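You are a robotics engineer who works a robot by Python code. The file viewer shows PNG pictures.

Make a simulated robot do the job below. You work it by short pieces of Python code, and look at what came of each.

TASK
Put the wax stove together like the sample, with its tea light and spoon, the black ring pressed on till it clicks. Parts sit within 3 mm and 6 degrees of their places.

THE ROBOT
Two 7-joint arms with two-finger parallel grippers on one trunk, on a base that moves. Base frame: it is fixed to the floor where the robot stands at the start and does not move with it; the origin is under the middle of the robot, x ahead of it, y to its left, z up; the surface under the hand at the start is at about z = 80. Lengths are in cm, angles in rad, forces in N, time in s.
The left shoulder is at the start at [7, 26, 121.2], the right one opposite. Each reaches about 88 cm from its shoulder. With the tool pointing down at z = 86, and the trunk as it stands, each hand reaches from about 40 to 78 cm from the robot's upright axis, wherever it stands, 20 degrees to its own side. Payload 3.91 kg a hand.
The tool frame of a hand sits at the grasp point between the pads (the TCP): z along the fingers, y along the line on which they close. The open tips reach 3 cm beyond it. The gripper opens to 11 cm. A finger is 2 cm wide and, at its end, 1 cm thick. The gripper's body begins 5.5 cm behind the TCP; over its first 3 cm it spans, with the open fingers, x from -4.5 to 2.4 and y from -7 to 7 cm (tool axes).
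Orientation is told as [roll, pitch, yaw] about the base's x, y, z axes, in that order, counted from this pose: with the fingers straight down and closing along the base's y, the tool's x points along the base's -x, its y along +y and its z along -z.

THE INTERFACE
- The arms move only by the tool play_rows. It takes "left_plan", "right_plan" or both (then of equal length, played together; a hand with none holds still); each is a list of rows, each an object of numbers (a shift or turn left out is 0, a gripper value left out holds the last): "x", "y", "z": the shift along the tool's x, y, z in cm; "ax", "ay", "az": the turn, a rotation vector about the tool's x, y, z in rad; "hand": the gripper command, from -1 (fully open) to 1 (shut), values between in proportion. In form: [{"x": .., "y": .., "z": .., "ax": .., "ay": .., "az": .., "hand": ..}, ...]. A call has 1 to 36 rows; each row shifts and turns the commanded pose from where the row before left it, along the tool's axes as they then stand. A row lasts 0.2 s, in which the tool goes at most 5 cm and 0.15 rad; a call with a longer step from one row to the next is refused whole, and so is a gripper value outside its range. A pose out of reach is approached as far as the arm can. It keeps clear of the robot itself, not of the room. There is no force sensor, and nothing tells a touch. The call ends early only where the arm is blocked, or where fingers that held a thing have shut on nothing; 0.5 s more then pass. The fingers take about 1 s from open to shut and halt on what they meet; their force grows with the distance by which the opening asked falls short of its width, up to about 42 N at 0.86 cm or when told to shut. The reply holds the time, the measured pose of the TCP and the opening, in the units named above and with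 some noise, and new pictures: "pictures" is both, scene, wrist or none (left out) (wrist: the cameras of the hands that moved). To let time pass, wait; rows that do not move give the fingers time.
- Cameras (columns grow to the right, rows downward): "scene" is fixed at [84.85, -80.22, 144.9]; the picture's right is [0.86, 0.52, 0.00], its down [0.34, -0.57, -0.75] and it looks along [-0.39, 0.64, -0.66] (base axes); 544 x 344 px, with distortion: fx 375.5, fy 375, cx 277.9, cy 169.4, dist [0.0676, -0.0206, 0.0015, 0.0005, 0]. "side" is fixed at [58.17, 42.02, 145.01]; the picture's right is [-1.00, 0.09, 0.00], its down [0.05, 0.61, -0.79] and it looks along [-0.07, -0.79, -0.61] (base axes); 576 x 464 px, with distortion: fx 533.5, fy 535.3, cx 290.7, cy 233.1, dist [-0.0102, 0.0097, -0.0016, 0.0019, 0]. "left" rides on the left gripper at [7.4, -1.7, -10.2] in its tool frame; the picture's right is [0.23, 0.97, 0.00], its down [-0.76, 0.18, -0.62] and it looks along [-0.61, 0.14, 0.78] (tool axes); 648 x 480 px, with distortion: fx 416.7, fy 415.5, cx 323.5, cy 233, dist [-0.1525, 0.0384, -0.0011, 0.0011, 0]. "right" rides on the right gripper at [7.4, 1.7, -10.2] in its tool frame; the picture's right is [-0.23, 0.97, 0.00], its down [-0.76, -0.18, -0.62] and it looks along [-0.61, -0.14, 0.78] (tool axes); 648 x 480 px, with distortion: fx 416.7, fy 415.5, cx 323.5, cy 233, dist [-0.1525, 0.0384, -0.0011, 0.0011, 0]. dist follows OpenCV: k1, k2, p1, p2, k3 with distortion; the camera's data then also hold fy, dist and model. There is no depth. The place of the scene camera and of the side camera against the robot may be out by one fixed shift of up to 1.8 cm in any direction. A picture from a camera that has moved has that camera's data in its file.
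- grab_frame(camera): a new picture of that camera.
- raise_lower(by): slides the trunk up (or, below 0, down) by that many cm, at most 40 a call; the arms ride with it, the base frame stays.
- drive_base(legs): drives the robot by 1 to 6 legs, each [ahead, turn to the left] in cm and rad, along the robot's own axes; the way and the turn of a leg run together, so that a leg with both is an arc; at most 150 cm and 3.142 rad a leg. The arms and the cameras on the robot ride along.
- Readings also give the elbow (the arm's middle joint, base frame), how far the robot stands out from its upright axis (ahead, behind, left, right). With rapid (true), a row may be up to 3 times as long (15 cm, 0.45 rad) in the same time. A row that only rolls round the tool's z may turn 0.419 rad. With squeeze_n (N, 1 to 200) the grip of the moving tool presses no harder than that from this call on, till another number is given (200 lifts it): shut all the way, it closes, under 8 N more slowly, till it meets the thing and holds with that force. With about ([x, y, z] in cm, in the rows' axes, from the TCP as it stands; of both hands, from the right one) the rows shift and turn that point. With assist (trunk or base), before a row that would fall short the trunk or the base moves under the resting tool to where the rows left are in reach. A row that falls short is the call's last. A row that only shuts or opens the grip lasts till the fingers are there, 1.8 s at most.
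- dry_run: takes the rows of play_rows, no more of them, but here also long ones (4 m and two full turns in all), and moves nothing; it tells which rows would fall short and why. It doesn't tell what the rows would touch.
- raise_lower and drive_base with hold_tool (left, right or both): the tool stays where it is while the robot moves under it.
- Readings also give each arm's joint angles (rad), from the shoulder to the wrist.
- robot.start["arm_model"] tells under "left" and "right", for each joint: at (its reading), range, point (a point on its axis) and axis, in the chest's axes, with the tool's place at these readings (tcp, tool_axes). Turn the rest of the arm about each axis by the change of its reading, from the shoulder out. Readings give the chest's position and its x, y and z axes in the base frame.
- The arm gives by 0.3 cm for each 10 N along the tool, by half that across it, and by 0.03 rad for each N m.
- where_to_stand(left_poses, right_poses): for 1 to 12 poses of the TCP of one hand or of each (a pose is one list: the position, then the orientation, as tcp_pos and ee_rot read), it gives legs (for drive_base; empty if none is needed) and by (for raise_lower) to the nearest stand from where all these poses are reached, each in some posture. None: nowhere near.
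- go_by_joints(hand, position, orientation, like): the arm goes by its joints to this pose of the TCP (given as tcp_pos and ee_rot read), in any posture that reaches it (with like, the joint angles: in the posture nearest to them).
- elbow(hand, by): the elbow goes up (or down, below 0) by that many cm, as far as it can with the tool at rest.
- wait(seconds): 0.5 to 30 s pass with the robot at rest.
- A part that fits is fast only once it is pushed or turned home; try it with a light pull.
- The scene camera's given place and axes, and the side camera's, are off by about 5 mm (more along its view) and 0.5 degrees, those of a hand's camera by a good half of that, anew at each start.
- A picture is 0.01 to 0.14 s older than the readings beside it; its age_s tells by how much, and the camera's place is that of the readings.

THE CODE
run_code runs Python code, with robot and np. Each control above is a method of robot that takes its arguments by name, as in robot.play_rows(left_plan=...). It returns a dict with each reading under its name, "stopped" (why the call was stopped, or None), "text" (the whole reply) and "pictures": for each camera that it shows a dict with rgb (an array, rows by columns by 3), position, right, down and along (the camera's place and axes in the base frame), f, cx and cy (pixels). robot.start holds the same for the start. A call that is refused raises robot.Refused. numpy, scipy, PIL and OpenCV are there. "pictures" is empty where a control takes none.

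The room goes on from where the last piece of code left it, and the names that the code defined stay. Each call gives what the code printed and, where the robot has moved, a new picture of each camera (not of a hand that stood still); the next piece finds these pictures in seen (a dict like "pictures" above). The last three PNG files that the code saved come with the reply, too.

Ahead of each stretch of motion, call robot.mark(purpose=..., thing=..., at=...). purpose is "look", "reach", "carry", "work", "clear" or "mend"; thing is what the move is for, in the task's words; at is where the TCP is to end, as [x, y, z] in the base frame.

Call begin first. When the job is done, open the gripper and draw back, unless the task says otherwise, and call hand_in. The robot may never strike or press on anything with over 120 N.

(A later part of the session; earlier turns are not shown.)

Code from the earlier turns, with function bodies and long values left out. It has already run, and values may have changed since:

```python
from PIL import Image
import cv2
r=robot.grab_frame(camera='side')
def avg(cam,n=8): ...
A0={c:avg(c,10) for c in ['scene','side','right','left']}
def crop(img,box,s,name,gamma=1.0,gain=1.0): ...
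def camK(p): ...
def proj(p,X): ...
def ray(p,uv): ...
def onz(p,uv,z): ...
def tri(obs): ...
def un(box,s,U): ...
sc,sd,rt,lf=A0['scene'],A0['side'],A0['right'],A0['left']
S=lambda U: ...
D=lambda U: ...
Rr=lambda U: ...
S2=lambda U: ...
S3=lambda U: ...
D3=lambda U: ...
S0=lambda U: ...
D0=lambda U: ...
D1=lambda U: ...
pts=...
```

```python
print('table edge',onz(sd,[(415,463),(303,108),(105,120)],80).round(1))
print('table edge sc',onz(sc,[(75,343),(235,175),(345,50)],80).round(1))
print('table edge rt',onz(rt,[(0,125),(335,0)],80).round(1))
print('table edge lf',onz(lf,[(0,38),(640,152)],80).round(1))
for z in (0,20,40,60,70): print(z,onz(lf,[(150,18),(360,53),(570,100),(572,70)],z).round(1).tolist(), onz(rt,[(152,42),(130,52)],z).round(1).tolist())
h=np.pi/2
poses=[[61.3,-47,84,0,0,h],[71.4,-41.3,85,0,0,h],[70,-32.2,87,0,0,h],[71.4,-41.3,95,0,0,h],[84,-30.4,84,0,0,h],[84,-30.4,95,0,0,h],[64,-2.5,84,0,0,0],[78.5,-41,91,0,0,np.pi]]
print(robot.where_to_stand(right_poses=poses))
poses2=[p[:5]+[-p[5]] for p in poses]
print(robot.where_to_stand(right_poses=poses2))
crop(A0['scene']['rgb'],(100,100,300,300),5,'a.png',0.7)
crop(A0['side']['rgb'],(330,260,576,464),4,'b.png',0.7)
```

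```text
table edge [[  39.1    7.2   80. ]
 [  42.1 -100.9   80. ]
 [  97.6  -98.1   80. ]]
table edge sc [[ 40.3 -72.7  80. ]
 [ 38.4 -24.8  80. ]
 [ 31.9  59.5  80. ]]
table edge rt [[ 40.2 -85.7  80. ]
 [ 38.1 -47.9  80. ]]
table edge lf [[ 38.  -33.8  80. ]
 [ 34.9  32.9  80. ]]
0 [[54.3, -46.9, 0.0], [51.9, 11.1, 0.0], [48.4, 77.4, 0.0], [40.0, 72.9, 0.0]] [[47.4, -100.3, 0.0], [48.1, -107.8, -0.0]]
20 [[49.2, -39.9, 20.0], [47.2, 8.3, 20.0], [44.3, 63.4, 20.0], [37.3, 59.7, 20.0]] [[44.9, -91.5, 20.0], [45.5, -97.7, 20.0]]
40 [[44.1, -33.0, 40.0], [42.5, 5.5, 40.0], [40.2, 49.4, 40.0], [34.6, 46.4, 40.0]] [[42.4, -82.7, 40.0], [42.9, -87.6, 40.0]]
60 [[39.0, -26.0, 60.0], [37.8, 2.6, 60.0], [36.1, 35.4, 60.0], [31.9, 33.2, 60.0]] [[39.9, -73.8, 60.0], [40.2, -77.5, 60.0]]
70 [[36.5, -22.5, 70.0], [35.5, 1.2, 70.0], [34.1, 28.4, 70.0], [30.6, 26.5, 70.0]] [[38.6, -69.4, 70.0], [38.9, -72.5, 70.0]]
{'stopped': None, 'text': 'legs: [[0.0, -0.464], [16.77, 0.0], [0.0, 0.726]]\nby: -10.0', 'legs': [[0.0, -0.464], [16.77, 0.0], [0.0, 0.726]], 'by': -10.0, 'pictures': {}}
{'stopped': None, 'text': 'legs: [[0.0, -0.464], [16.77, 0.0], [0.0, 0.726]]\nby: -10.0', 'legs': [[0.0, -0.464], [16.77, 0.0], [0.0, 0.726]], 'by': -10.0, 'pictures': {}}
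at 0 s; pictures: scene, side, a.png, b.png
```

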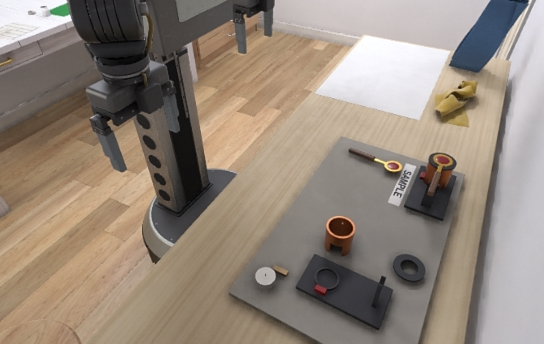

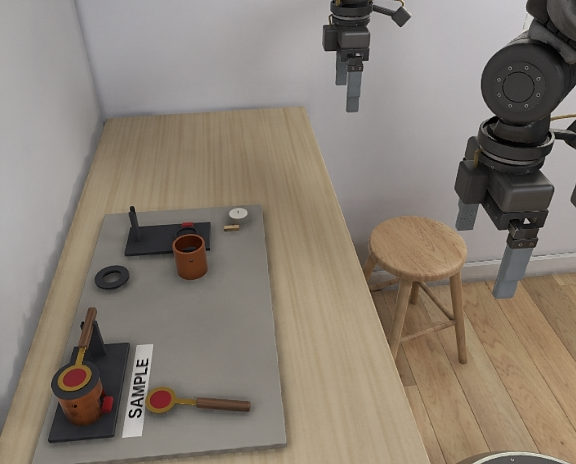

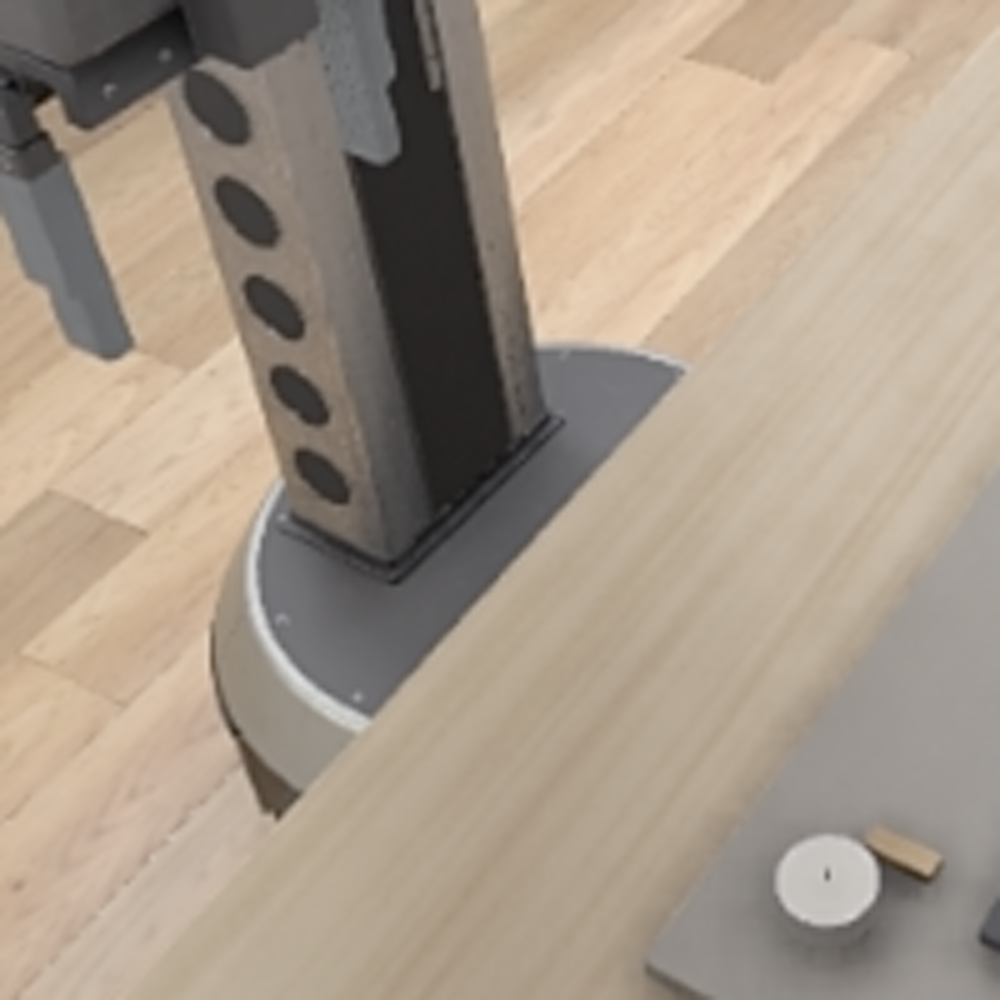

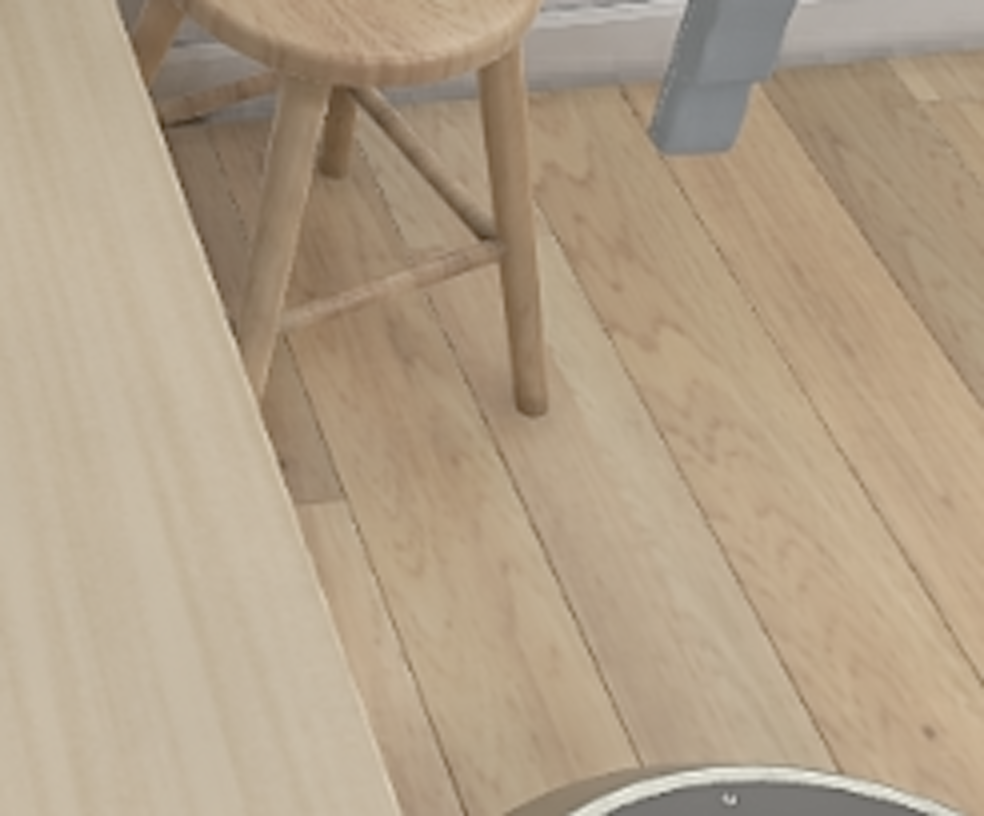

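```python
from scipy.spatial.transform import Rotation as Ro
from scipy.optimize import least_squares
AM=robot.start['arm_model']
R0=np.diag([-1.,1,-1])
def rpy2R(r): return Ro.from_euler('xyz',r).as_matrix()@R0
def R2rpy(R): return Ro.from_matrix(R@R0).as_euler('xyz')
def fk(q,h='right'):
    m=AM[h];T=np.eye(4);pts=[]
    for i in range(7):
        a=np.array(m['axis'][i]);a=a/np.linalg.norm(a);p=np.array(m['point'][i])
        pts.append(T[:3,:3]@p+T[:3,3])
        R=Ro.from_rotvec(a*(q[i]-m['at'][i])).as_matrix();M=np.eye(4);M[:3,:3]=R;M[:3,3]=p-R@p;T=T@M
    return T[:3,:3]@np.array(m['tcp'])+T[:3,3],T[:3,:3]@np.array(m['tool_axes']).T,np.array(pts)
def ik(p,R,q0,ch,hd,h='right',w=0.05):
    Rc=Ro.from_euler('z',hd).as_matrix();pl=Rc.T@(np.array(p)-ch);Rl=Rc.T@R
    rg=np.array(AM[h]['range'])
    def f(q):
        a,b,_=fk(q,h);return np.r_[a-pl,30*Ro.from_matrix(b@Rl.T).as_rotvec(),w*(q-q0)]
    s=least_squares(f,np.clip(q0,rg[:,0]+.02,rg[:,1]-.02),bounds=(rg[:,0],rg[:,1]))
    return s.x,np.linalg.norm(s.fun[:6]),fk(s.x,h)[2]@Rc.T+ch
q0=np.array(robot.start['right_joint angles'])
def sim(way,ch,hd,q):
    last=None
    for w in way:
        w=np.array(w,float)
        for t in ([1] if last is None else np.linspace(0,1,5)[1:]):
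            x=w if last is None else last+(w-last)*t
            q,e,pt=ik(x[:3],rpy2R([0,0,x[3]]),q,ch,hd)
        print(w.round(2),q.round(2),round(e,2),'elbow',pt[3].round(0))
        last=w
for (d,t,dz) in [(15,0.0,-8),(15,0.2,-8)]:
    ch=np.array([d*np.sinc(t/np.pi),d*t/2,121.2+dz]); print(ch,t)
    sim([[55,-45,100,t],[61.3,-47,84,h],[71.4,-41.3,85,h],[70,-32.2,87,h],[71.4,-41.3,95,h],[84,-30.4,84,0],[84,-30.4,95,0],[71.4,-41.3,91,0],[66,-2.5,84,-.12],[77.5,-41,91,np.pi]],ch,t,q0)
fr=[robot.grab_frame(camera='right')['pictures']['right'] for i in range(4)]
print([(f['rgb'].mean().round(1),f['position']) for f in fr])
print(np.abs(fr[0]['rgb'].astype(float)-fr[1]['rgb']).mean())
```

```text
[ 15.    0.  113.2] 0.0
[ 55. -45. 100.   0.] [-0.42  2.21  0.38  2.13 -1.14  0.42  2.48] 0.0 elbow [ 34. -56. 134.]
[ 61.3  -47.    84.     1.57] [-0.92  2.32  0.29  1.86 -0.73  0.21  0.85] 0.0 elbow [ 45. -53. 127.]
[ 71.4  -41.3   85.     1.57] [-1.08  2.56  0.43  1.56 -0.72  0.41  0.92] 0.0 elbow [ 52. -46. 126.]
[ 70.   -32.2   87.     1.57] [-1.14  2.57  0.78  1.7  -0.98  0.29  1.06] 0.0 elbow [ 53. -45. 125.]
[ 71.4  -41.3   95.     1.57] [-0.96  2.48  0.67  1.54 -1.09  0.48  0.78] 0.0 elbow [ 49. -48. 129.]
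[ 84.  -30.4  84.    0. ] [-1.15  2.57  0.71  1.49 -0.78  0.33  2.52] 10.14 elbow [ 53. -45. 124.]
[ 84.  -30.4  95.    0. ] [-1.15  2.57  1.01  1.35 -1.16  0.37  2.37] 7.62 elbow [ 53. -44. 125.]
[ 71.4 -41.3  91.    0. ] [-1.13  2.41  0.87  1.51 -1.2   0.35  2.3 ] 0.0 elbow [ 50. -49. 124.]
[66.   -2.5  84.   -0.12] [-1.15  2.57  0.97  2.05 -0.76  0.13  3.  ] 18.74 elbow [ 53. -44. 125.]
[ 77.5  -41.    91.     3.14] [-1.15  2.57  0.74  1.26 -1.09  0.5  -0.91] 0.85 elbow [ 53. -45. 125.]
[ 14.90019981   1.5        113.2       ] 0.2
[ 55.  -45.  100.    0.2] [ 0.17  2.06 -0.16  2.21 -1.29  0.4   2.19] 0.0 elbow [ 34. -56. 131.]
[ 61.3  -47.    84.     1.57] [-0.52  1.96 -0.01  1.94 -0.93  0.12  0.72] 0.0 elbow [ 44. -55. 124.]
[ 71.4  -41.3   85.     1.57] [-0.89  2.23  0.27  1.71 -0.8   0.3   0.85] 0.0 elbow [ 53. -47. 126.]
[ 70.   -32.2   87.     1.57] [-0.89  2.35  0.39  1.9  -0.82  0.24  1.12] 0.0 elbow [ 55. -44. 128.]
[ 71.4  -41.3   95.     1.57] [-0.64  2.28  0.23  1.73 -0.96  0.46  0.82] 0.0 elbow [ 50. -47. 132.]
[ 84.  -30.4  84.    0. ] [-1.15  2.57  0.42  1.33 -0.69  0.52  2.57] 1.65 elbow [ 61. -36. 124.]
[ 84.  -30.4  95.    0. ] [-1.07  2.57  0.64  1.19 -1.11  0.62  2.33] 0.0 elbow [ 60. -35. 127.]
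[ 71.4 -41.3  91.    0. ] [-0.84  2.12  0.54  1.7  -1.15  0.31  2.32] 0.0 elbow [ 50. -50. 125.]
[66.   -2.5  84.   -0.12] [-1.15  2.57  0.87  1.94 -0.84  0.21  3.  ] 12.37 elbow [ 61. -35. 125.]
[ 77.5  -41.    91.     3.14] [-0.85  2.46  0.11  1.5  -0.63  0.59 -0.67] 0.0 elbow [ 55. -41. 130.]
[(np.float64(110.9), array([ 32.39, -47.56, 119.36])), (np.float64(107.9), array([ 32.39, -47.56, 119.36])), (np.float64(110.6), array([ 32.39, -47.56, 119.36])), (np.float64(108.5), array([ 32.39, -47.56, 119.36]))]
3.0465213477366255
at 0 s; pictures: none, as the robot has not moved
```

```python
def rowof(p0,Ra,p1,Rb,hand=None):
    d=Ra.T@(np.array(p1)-p0); rv=Ro.from_matrix(Ra.T@Rb).as_rotvec()
    r=dict(x=float(d[0]),y=float(d[1]),z=float(d[2]),ax=float(rv[0]),ay=float(rv[1]),az=float(rv[2]))
    if hand is not None: r['hand']=float(hand)
    return r
def vdry(way,bx,by,hd,dz):
    p=np.array(robot.start['right_tcp_pos']);R=rpy2R(robot.start['right_ee_rot']);rows=[]
    Rc=Ro.from_euler('z',hd).as_matrix()
    for w in way:
        p1=Rc.T@(np.array(w[:3])-[bx,by,dz]);R1=rpy2R([0,0,w[3]-hd])
        rows.append(rowof(p,R,p1,R1));p,R=p1,R1
    return robot.dry_run(right_plan=rows)
way=[[61.3,-47,95,h],[61.3,-47,84,h],[61.3,-47,88,h],[71.4,-41.3,88,h],[71.4,-41.3,85,h],[71.4,-41.3,93,h],[70,-32.2,93,h],[70,-32.2,87,h],[71.4,-41.3,95,h],[84,-30.4,95,0],[84,-30.4,84,0],[84,-30.4,95,0],[71.4,-41.3,91,0],[71.4,-41.3,96,0],[66,-2.7,92,-.12],[66,-2.7,84,-.12],[66,-2.7,94,-.12],[70,-22,98,1.5],[77.5,-41,97,np.pi],[77.5,-41,91,np.pi]]
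for c in [(15,-7.5,.262,-10),(12,2,.35,-8),(12,3,.5,-8),(12,3.5,.6,-8),(8,2.5,.6,-8),(8,2.8,.7,-8),(8,2.8,.7,0),(12,3.5,.6,0)]:
    r=vdry(way,*c); print(c,r['text'],'\n')
```

```text
(15, -7.5, 0.262, -10) right hand would fall short: row 11, 15, 16, 17, 18 (row 11: joint 1, 2 at its end (1 is at the shoulder); short by 2.5 cm and 0.0 rad; another posture of the arm reaches the last pose; with assist the robot looks for a place from which the rows are in reach) 

(12, 2, 0.35, -8) right hand would fall short: row 15, 16, 17, 18 (row 15: joint 1, 5, 7 at its end (1 is at the shoulder); short by 15.8 cm and 0.052 rad; another posture of the arm reaches the last pose; with assist the robot looks for a place from which the rows are in reach) 

(12, 3, 0.5, -8) right hand would fall short: row 15, 16, 17, 18 (row 15: joint 7 at its end (1 is at the shoulder); short by 16.8 cm and 0.052 rad; another posture of the arm reaches the last pose; with assist the robot looks for a place from which the rows are in reach) 

(12, 3.5, 0.6, -8) right hand would fall short: row 15, 16, 17, 18 (row 15: joint 7 at its end (1 is at the shoulder); short by 16.2 cm and 0.052 rad; another posture of the arm reaches the last pose; with assist the robot looks for a place from which the rows are in reach) 

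(8, 2.5, 0.6, -8) right hand would fall short: row 15, 16, 17, 18 (row 15: joint 5, 7 at its end (1 is at the shoulder); short by 13.3 cm and 0.052 rad; another posture of the arm reaches the last pose; with assist the robot looks for a place from which the rows are in reach) 

(8, 2.8, 0.7, -8) right hand would fall short: row 15, 16, 17, 18 (row 15: joint 7 at its end (1 is at the shoulder); short by 13.1 cm and 0.052 rad; another posture of the arm reaches the last pose; with assist the robot looks for a place from which the rows are in reach) 

(8, 2.8, 0.7, 0) right hand would fall short: row 15, 16, 17, 18 (row 15: joint 7 at its end (1 is at the shoulder); short by 11.9 cm and 0.035 rad; another posture of the arm reaches the last pose; with assist the robot looks for a place from which the rows are in reach) 

(12, 3.5, 0.6, 0) right hand would fall short: row 15, 16, 17, 18 (row 15: joint 7 at its end (1 is at the shoulder); short by 15.5 cm and 0.052 rad; another posture of the arm reaches the last pose; with assist the robot looks for a place from which the rows are in reach)
at 0 s; pictures: scene, side
```

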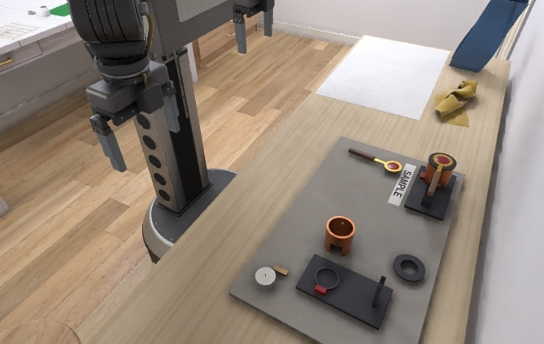

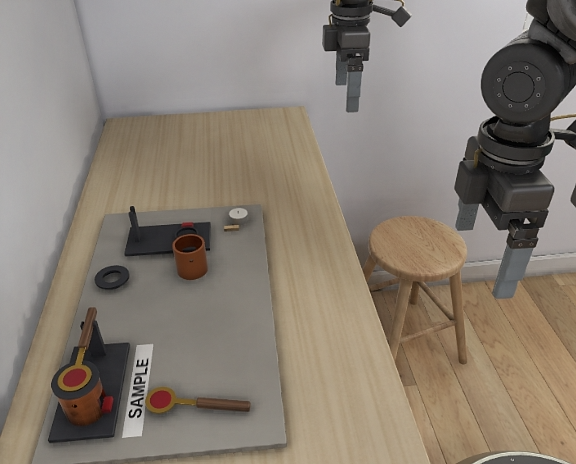

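```python
print('far edge',onz(sd,[(1,437),(60,255)],80).round(1),onz(sc,[(477,343),(495,200),(511,62)],80).round(1))
way=[[61.3,-47,95,h],[61.3,-47,84,h],[61.3,-47,88,h],[71.4,-41.3,88,h],[71.4,-41.3,85,h],[71.4,-41.3,93,h],[70,-32.2,93,h],[70,-32.2,87,h],[71.4,-41.3,95,h],[84,-30.4,95,h],[84,-30.4,84,h],[84,-30.4,95,h],[71.4,-41.3,91,h],[71.4,-41.3,96,h],[66,-2.7,92,np.pi-.12],[66,-2.7,84,np.pi-.12],[66,-2.7,94,np.pi-.12],[70,-22,98,1.5],[77.5,-41,97,0.03],[77.5,-41,91,0.03]]
for d,t,dz in [(12,.35,0),(12,.45,0),(12,.55,0),(10,.5,0),(10,.6,0),(10,.7,0),(12,.45,-6),(10,.55,-6),(10,.7,-6),(8,.7,-6)]:
    c=(d*np.sin(t)/t,d*(1-np.cos(t))/t,t,dz)
    r=vdry(way,*c); print((d,t,dz),r['text'],'\n')
print(r.keys())
```

```text
far edge [[ 93.5  -1.1  80. ]
 [ 95.2 -39.5  80. ]] [[ 98.2 -37.6  80. ]
 [ 95.9  -0.   80. ]
 [ 89.6  80.   80. ]]
(12, 0.35, 0) every row is in reach 

(12, 0.45, 0) right hand would fall short: row 11, 16, 17 (row 11: joint 1 at its end (1 is at the shoulder); short by 2.3 cm and 0.0 rad; another posture of the arm reaches the last pose; with assist the robot looks for a place from which the rows are in reach) 

(12, 0.55, 0) right hand would fall short: row 16 (row 16: joint 1, 2 at its end (1 is at the shoulder); short by 1.5 cm and 0.0 rad; another posture of the arm reaches the last pose; with assist the robot looks for a place from which the rows are in reach) 

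(10, 0.5, 0) right hand would fall short: row 11, 16 (row 11: joint 1 at its end (1 is at the shoulder); short by 2.5 cm and 0.0 rad; another posture of the arm reaches the last pose; with assist the robot looks for a place from which the rows are in reach) 

(10, 0.6, 0) every row is in reach 

(10, 0.7, 0) every row is in reach 

(12, 0.45, -6) right hand would fall short: row 16 (row 16: joint 1, 2 at its end (1 is at the shoulder); short by 1.0 cm and 0.0 rad; another posture of the arm reaches the last pose; with assist the robot looks for a place from which the rows are in reach) 

(10, 0.55, -6) every row is in reach 

(10, 0.7, -6) every row is in reach 

(8, 0.7, -6) every row is in reach 

dict_keys(['stopped', 'text', 'every row is in reach', 'pictures'])
at 0 s; pictures: scene, side
```

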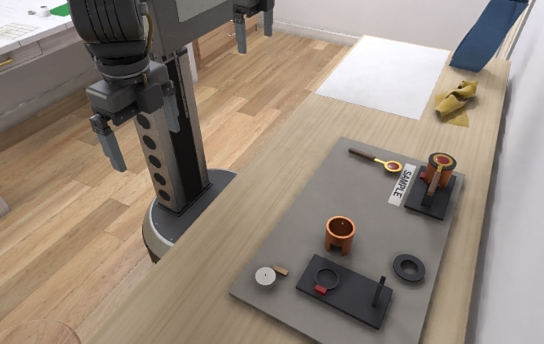

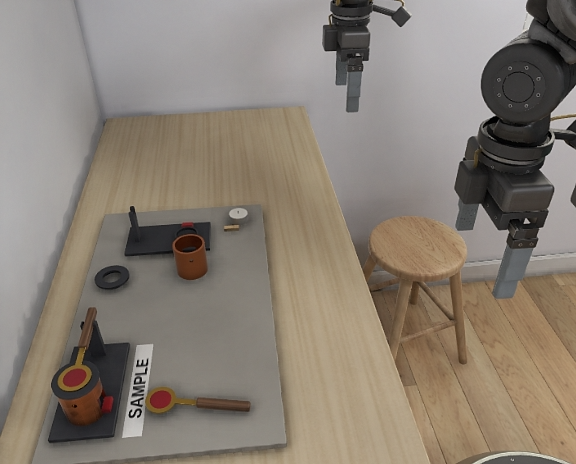

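```python
for d in (8,9,10,11,12,13):
    s=''
    for t in (.35,.45,.55,.6,.65,.7,.75,.8):
        c=(d*np.sin(t)/t,d*(1-np.cos(t))/t,t,0)
        r=vdry(way,*c); s+=f" {t}:{'ok' if 'every' in r['text'] else r['text'][29:].split('(')[0]}|"
    print(d,s)
```

```text
8  0.35:row 11, 12, 15, 16, 17, 18 | 0.45:ok| 0.55:row 11, 16 | 0.6:row 11 | 0.65:ok| 0.7:ok| 0.75:ok| 0.8:ok|
9  0.35:row 11, 12, 15, 16, 17, 18 | 0.45:ok| 0.55:row 11, 16 | 0.6:row 11 | 0.65:ok| 0.7:ok| 0.75:ok| 0.8:ok|
10  0.35:row 11, 12, 15, 16, 17, 18 | 0.45:row 14 | 0.55:row 11, 16 | 0.6:ok| 0.65:ok| 0.7:ok| 0.75:ok| 0.8:ok|
11  0.35:ok| 0.45:row 11, 16, 17 | 0.55:row 16 | 0.6:ok| 0.65:ok| 0.7:ok| 0.75:ok| 0.8:ok|
12  0.35:ok| 0.45:row 11, 16, 17 | 0.55:row 16 | 0.6:ok| 0.65:ok| 0.7:ok| 0.75:ok| 0.8:ok|
13  0.35:ok| 0.45:row 11, 16, 17 | 0.55:row 16 | 0.6:ok| 0.65:ok| 0.7:ok| 0.75:ok| 0.8:ok|
at 0 s; pictures: scene, side
```

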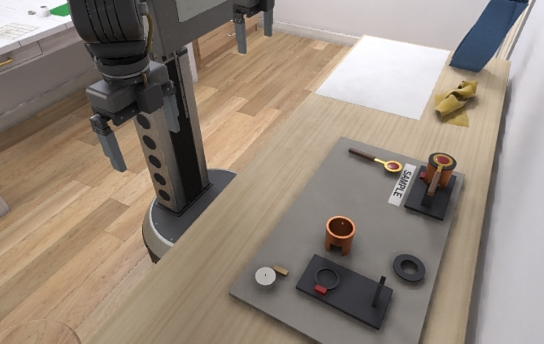

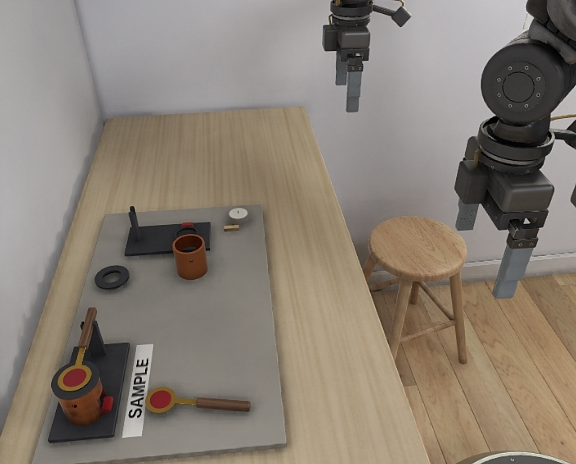

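```python
robot.mark(purpose='reach',thing='tea light and the other stove parts',at=[71,-10,109])
st=robot.drive_base(legs=[[10,0.68]])
print(st['text'])
A1={c:avg(c,6) for c in ['scene','side','right','left']}; A1['st']=st; A0['st']=robot.start
print({a:b for a,b in A1['right'].items() if a!='rgb'})
crop(A1['right']['rgb'],(0,0,648,360),2,'a.png',0.8)
```

```text
clock: 2.9
left_tcp_pos: [35.9, 20.35, 108.36]
left_ee_rot: [0.0, 0.0, 0.694]
left_grip_width: 11.03
left_joint angles: [2.208, -0.115, -1.672, 2.114, -1.07, 0.443, -2.402]
left_elbow: [25.82, 41.42, 142.95]
right_tcp_pos: [71.35, -9.32, 109.12]
right_ee_rot: [0.002, 0.002, 0.691]
right_grip_width: 10.98
right_joint angles: [-0.337, 2.168, 0.304, 2.033, -1.218, 0.454, 2.309]
right_elbow: [58.73, -29.26, 141.25]
trunk travel left (down, up): [-72.2, 21.8]
robot x, y, heading: [9.5, 3.3, 0.689]
stands out: [45.4, 28.4, 32.3, 65.2]
chest position: [9.33, 3.18, 121.1]
chest axes: [[0.7699, 0.6381, 0.0002], [-0.6381, 0.7699, 0.0005], [0.0002, -0.0005, 1.0]]
{'position': array([ 64.59, -12.68, 119.45]), 'right': array([-4.456e-01,  8.953e-01,  5.000e-04]), 'down': array([0.7007, 0.3484, 0.6227]), 'along': array([ 0.5573,  0.2778, -0.7824]), 'f': 416.7, 'cx': 323.5, 'cy': 233.0, 'fy': 415.5, 'dist': array([-0.1525,  0.0384, -0.0011,  0.0011,  0.    ]), 'model': 'radial', 'age_s': 0.098, 'std': np.float64(6.437112820502759)}
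at 3 s; pictures: scene, right, left, side, a.png
```

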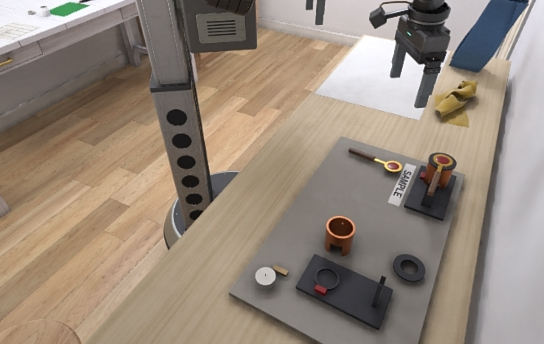

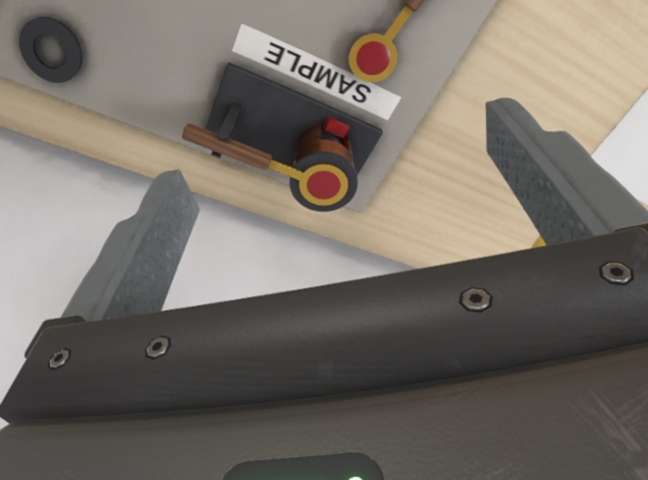

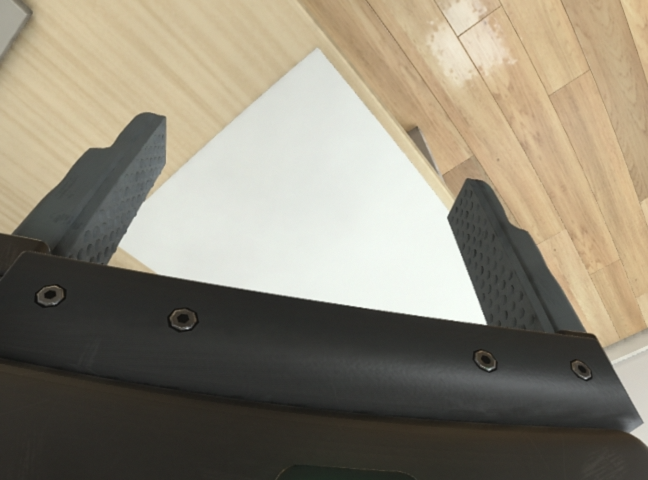

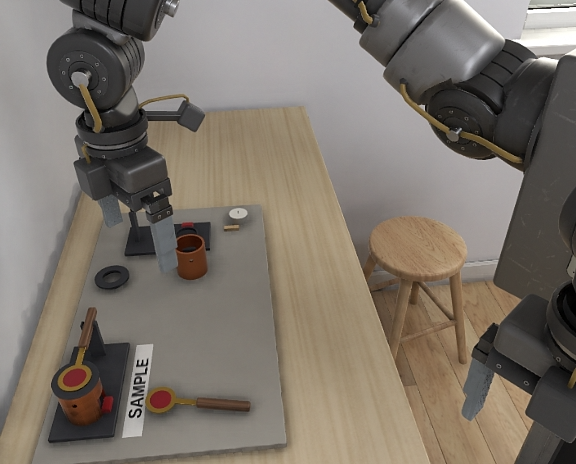

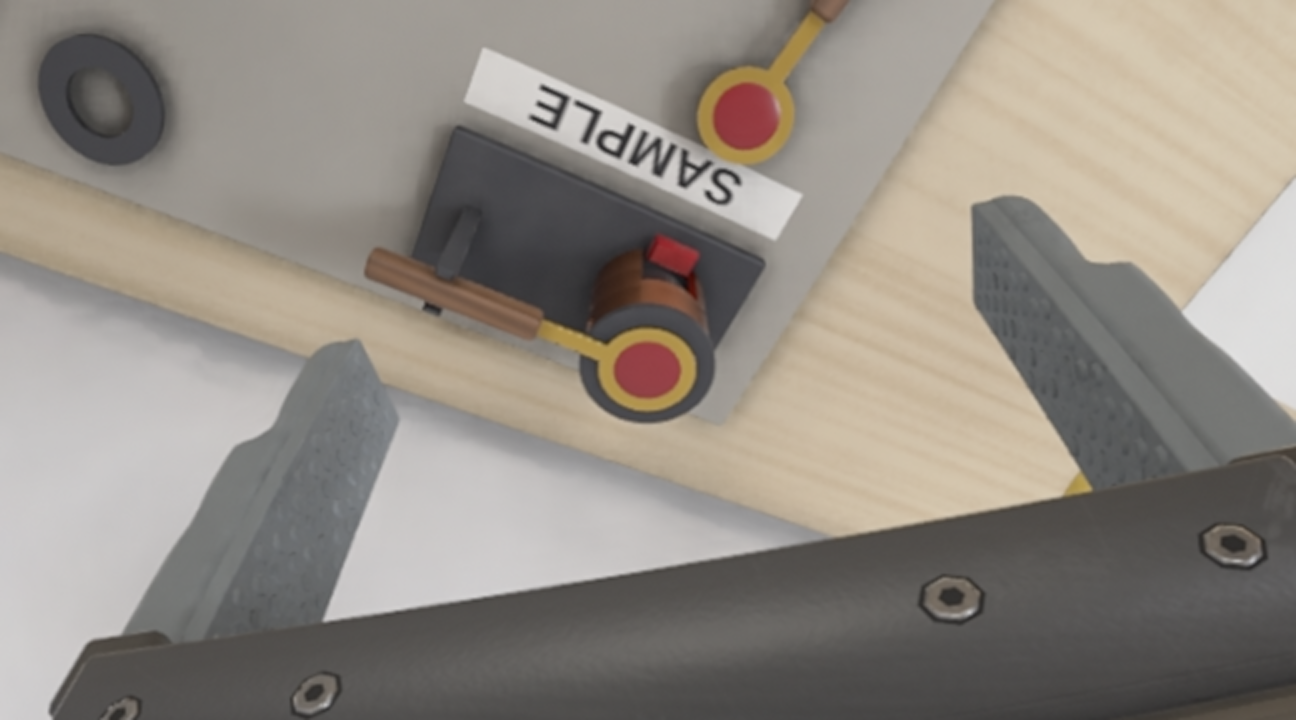

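```python
crop(A1['right']['rgb'],(170,10,430,220),5,'a.png',0.6)
crop(A1['right']['rgb'],(280,105,370,215),10,'b.png',0.55)
crop(A1['right']['rgb'],(5,5,100,95),10,'c.png',0.55)
```

```text
at 3 s; pictures: a.png, b.png, c.png
```

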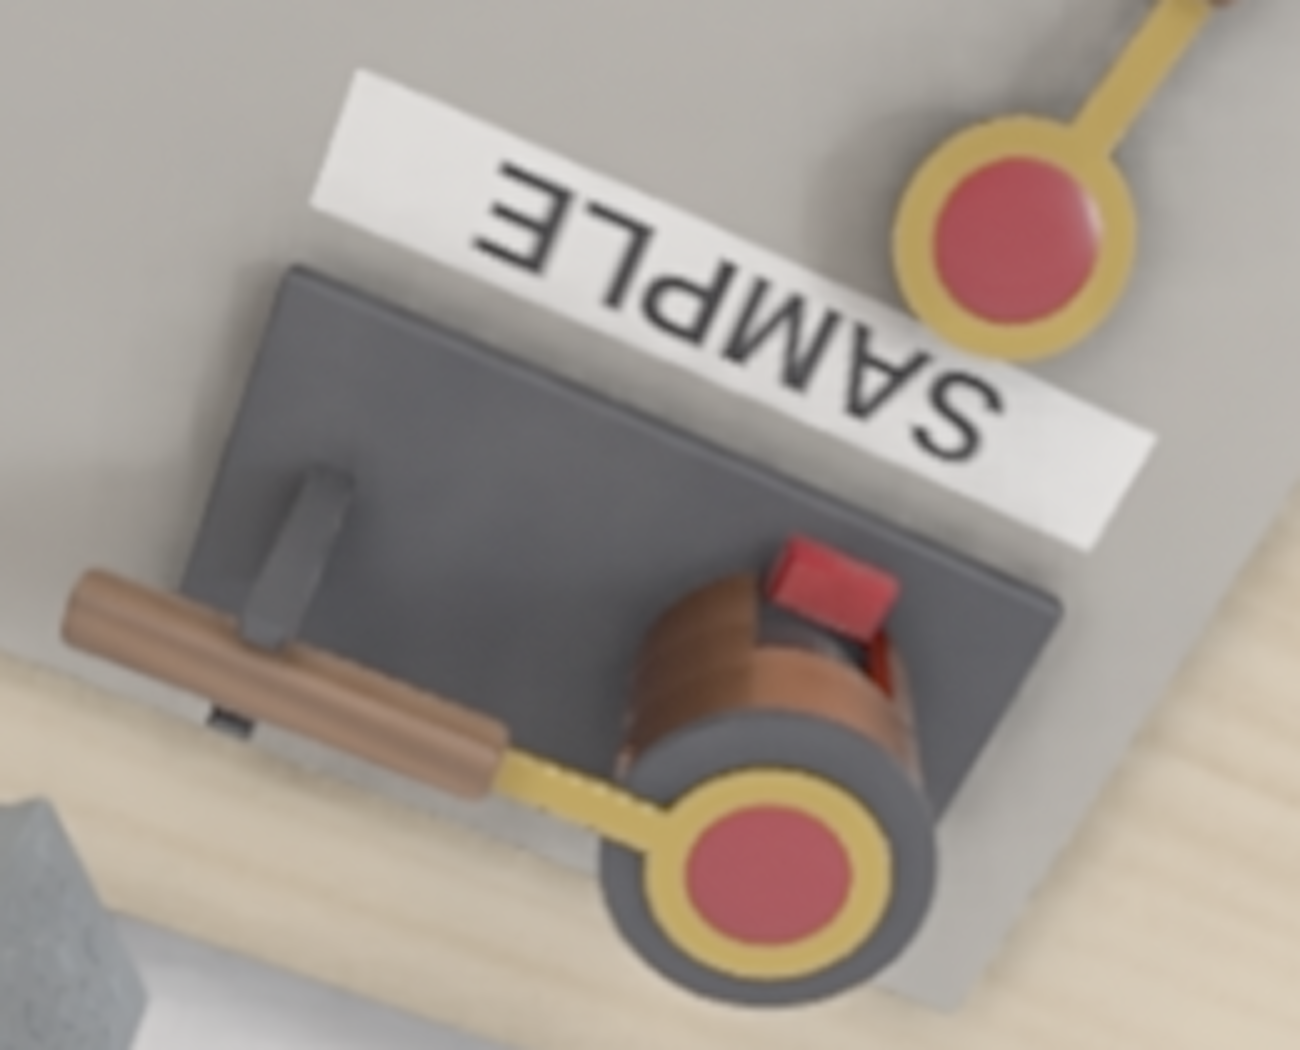

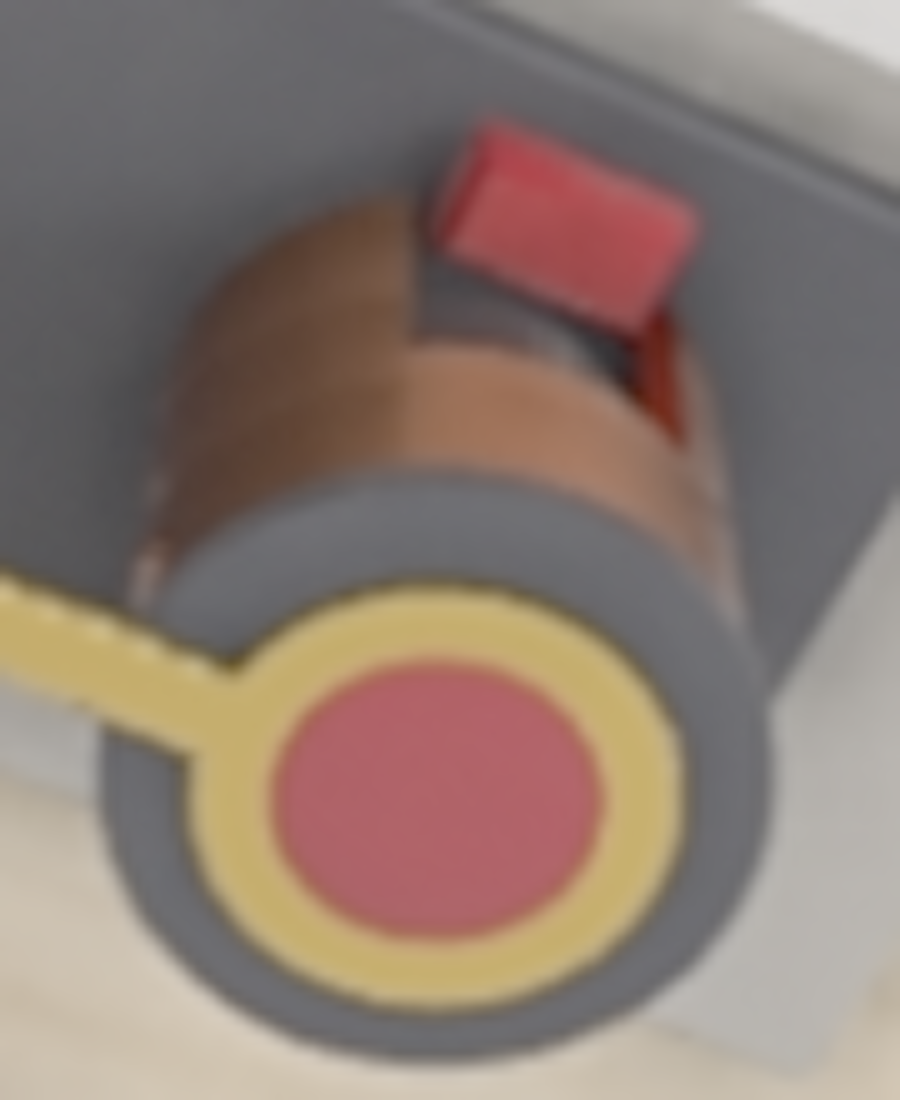

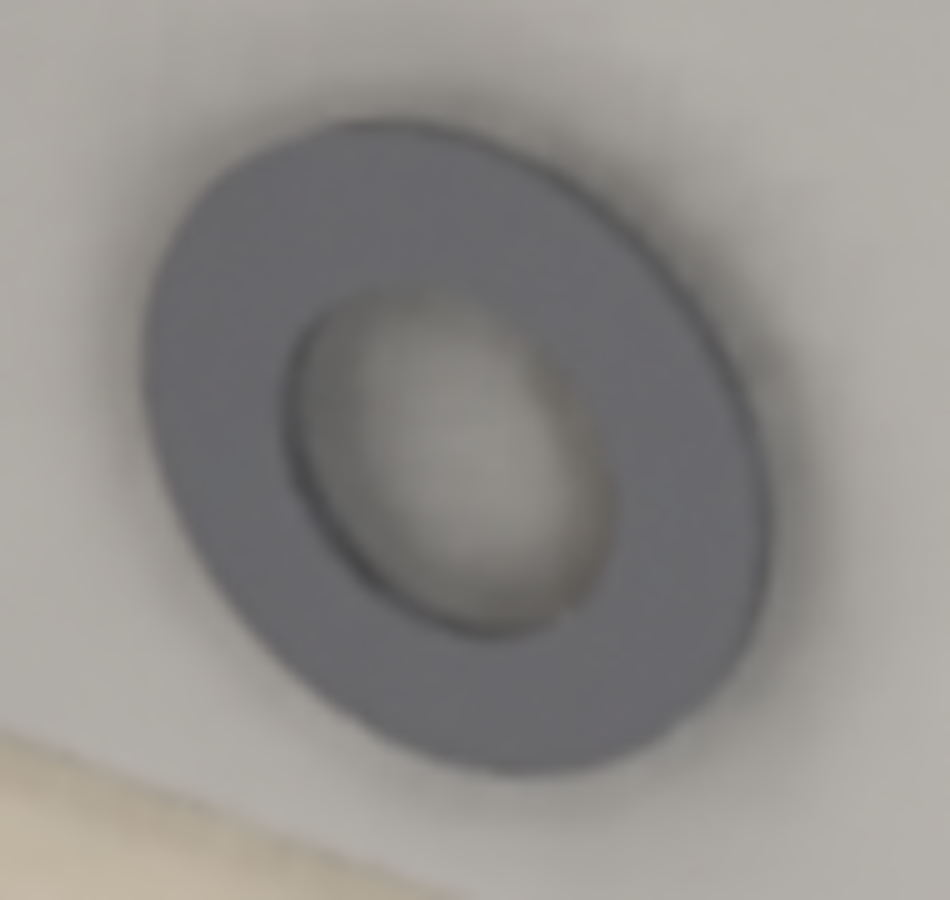

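```python
from scipy.spatial.transform import Slerp
CMD=dict(p=np.array([71.33,-9.32,109.18]),R=rpy2R([0,0,0.6915]),w=11.0)
LOG=[]
def Y(y): return rpy2R([0,0,y])
def w2h(w): return float(np.clip(1-2*w/11,-1,1))
def plan(way,vmax=4.0,wmax=0.14,blend=2.0,acc=2,dec=3,n=None):
    """way: list of (pos,R or None,width or None); corners are rounded; returns rows and poses"""
    P=[CMD['p']];Rs=[CMD['R']];W=[CMD['w']]
    for p,R,w in way:
        P.append(np.array(p,float));Rs.append(Rs[-1] if R is None else R);W.append(W[-1] if w is None else w)
    P=np.array(P);m=len(P)-1;sl=Slerp(np.arange(m+1),Ro.from_matrix(Rs))
    L=np.linalg.norm(np.diff(P,axis=0),axis=1)
    u=np.linspace(0,m,200*m+1);X=np.c_[[np.interp(u,np.arange(m+1),P[:,k]) for k in range(3)]].T
    bl=np.broadcast_to(blend,(max(m-1,1),))
    for i in range(1,m):
        a=min(.5 if i>1 else .9,bl[i-1]/max(L[i-1],1e-6));b=min(.5 if i<m-1 else .9,bl[i-1]/max(L[i],1e-6))
        k=(u>=i-a)&(u<=i+b);t=np.where(u[k]<i,.5*(u[k]-i+a)/a,.5+.5*(u[k]-i)/b)[:,None]
        A=P[i]+(P[i-1]-P[i])*a;B=P[i]+(P[i+1]-P[i])*b
        X[k]=(1-t)**2*A+2*t*(1-t)*P[i]+t**2*B
    RR=sl(u);da=(RR[:-1].inv()*RR[1:]).magnitude();dl=np.linalg.norm(np.diff(X,axis=0),axis=1)
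    s=np.r_[0,np.cumsum(np.maximum(dl/vmax,da/wmax)+1e-9)]
    N=1
    while True:
        k=np.arange(N);v=np.minimum(1,np.minimum((k+1)/(acc+.5),(N-k)/(dec+.5)))
        if v.sum()>=s[-1] and (n is None or N>=n): break
        N+=1
    uu=np.interp(np.cumsum(v)/v.sum()*s[-1],s,u);uu[-1]=m
    rows=[];poses=[];p0,Ra=P[0],Rs[0]
    for x in uu:
        p1=np.array([np.interp(x,u,X[:,k]) for k in range(3)]);Rb=sl(min(x,m)).as_matrix();w=np.interp(x,np.arange(m+1),W)
        rows.append(rowof(p0,Ra,p1,Rb,w2h(w) if np.ptp(W)>0 else None));poses.append((p1,Rb,w));p0,Ra=p1,Rb
    return rows,poses
def report(st):
    d=np.array(st['right_tcp_pos'])-CMD['p']
    print('stopped:',st['stopped'],'| t',st['clock'],'| cmd',CMD['p'].round(2),R2rpy(CMD['R']).round(3),'| meas',st['right_tcp_pos'],st['right_ee_rot'],'d',d.round(2),'w',st['right_grip_width'],'\n q',st['right_joint angles'],'chest',st['chest position'],'elbow',st['right_elbow'])
    LOG.append((dict(CMD),{k:v for k,v in st.items() if k!='pictures'}))
def go(way,dry=True,kw={},**k):
    global st
    rows,poses=plan(way,**k)
    assert len(rows)<=36,len(rows)
    if dry:
        r=robot.dry_run(right_plan=rows)
        if 'every row is in reach' not in r['text']: print('NOT MOVED',r['text']); raise RuntimeError('reach')
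    st=robot.play_rows(right_plan=rows,**kw)
    CMD.update(p=poses[-1][0],R=poses[-1][1],w=poses[-1][2]);print(len(rows),'rows');report(st)
    if st['stopped']: print(st['text'])
    return st
def snap(n=5,cams=('right','scene','side')):
    A={c:avg(c,n) for c in cams};A['st']=st;A['cmd']=dict(CMD);return A
robot.mark(purpose='reach',thing='tea light',at=[61.3,-47.1,84])
go([([62.3,-46.5,99],Y(h),7.5)],vmax=4.6)
A2=snap()
crop(A2['right']['rgb'],(200,0,648,300),3,'a.png',0.7)
```

```text
11 rows
stopped: None | t 5.6 | cmd [ 62.3 -46.5  99. ] [0.    0.    1.571] | meas [62.48, -46.45, 99.06] [-0.004, -0.001, 1.571] d [0.18 0.05 0.06] w 7.5 
 q [0.656, 2.246, -1.391, 1.824, -0.86, 0.361, 0.461] chest [9.32, 3.22, 121.12] elbow [41.82, -44.6, 138.72]
at 6 s; pictures: scene, right, side, a.png
```

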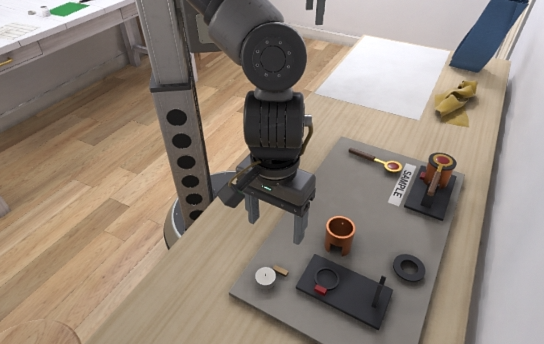

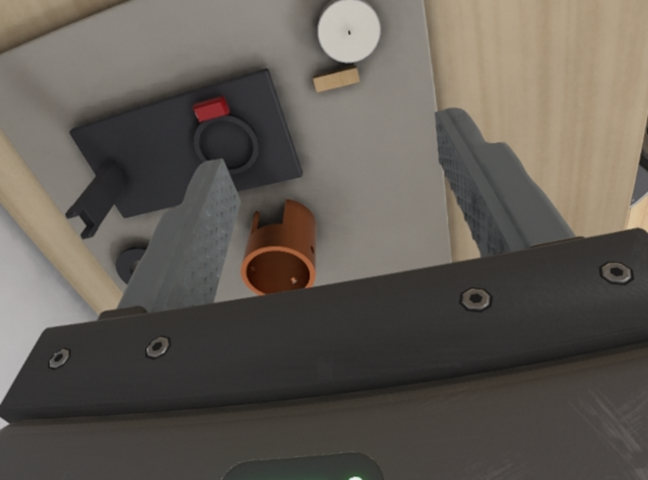

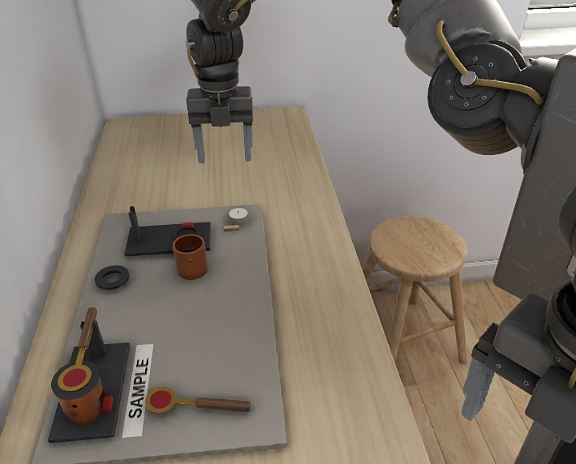

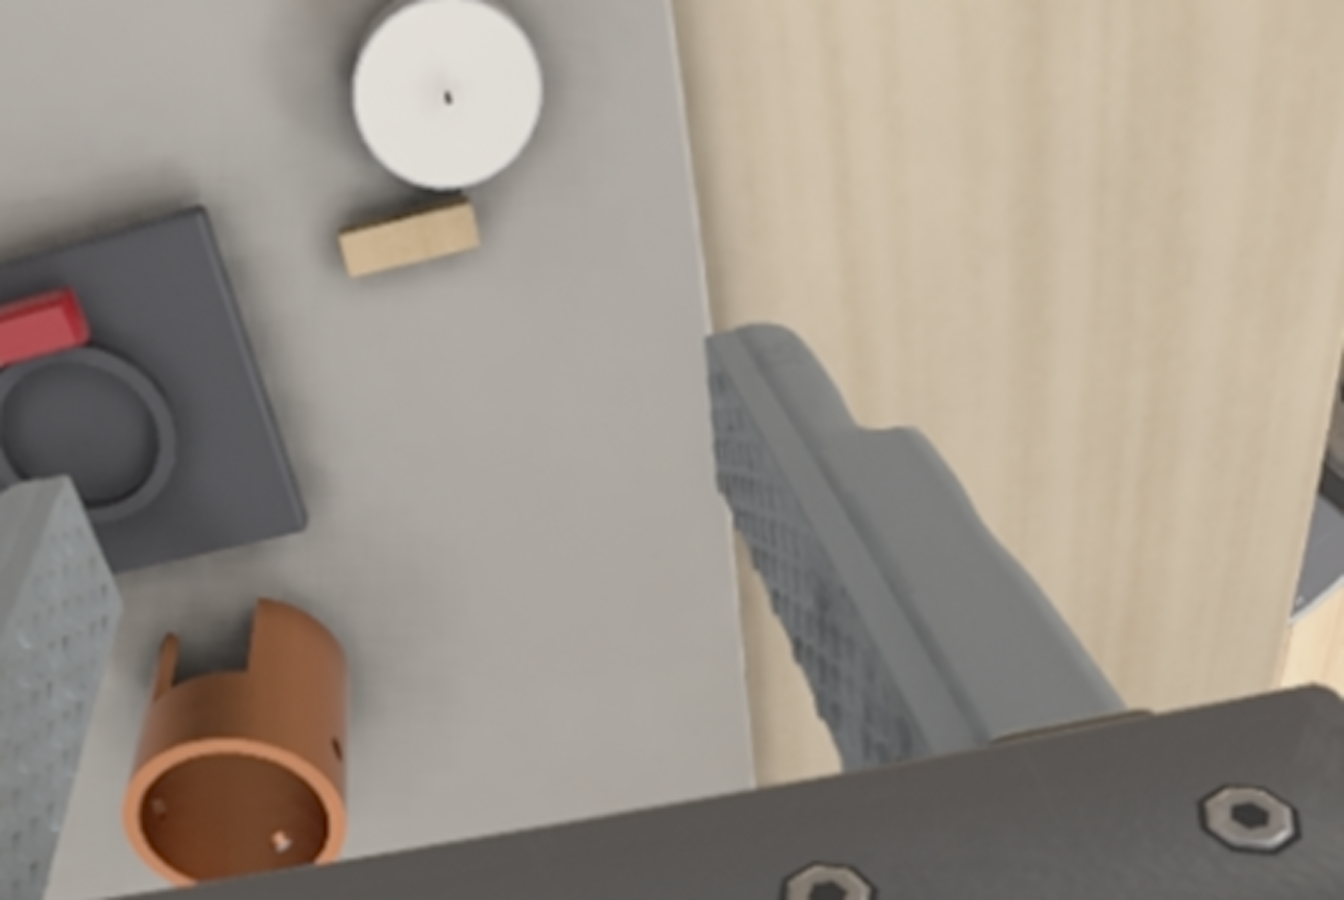

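```python
crop(A2['right']['rgb'],(55,55,315,250),5,'a.png',0.5)
crop(A2['right']['rgb'],(230,190,330,300),10,'b.png',0.6)
def sheet(items,name,cols=None):
    ims=[crop(*it[:3],'_t.bmp',*it[3:]) for it in items]
    H=max(i.shape[0] for i in ims);out=np.hstack([np.pad(i,((0,H-i.shape[0]),(0,0),(0,0))) for i in ims]);Image.fromarray(out).save(name)
sheet([(A2['right']['rgb'],(180,145,260,245),8,0.8),(A2['right']['rgb'],(420,90,500,190),8,0.8)],'c.png')
```

```text
at 6 s; pictures: a.png, b.png, c.png
```

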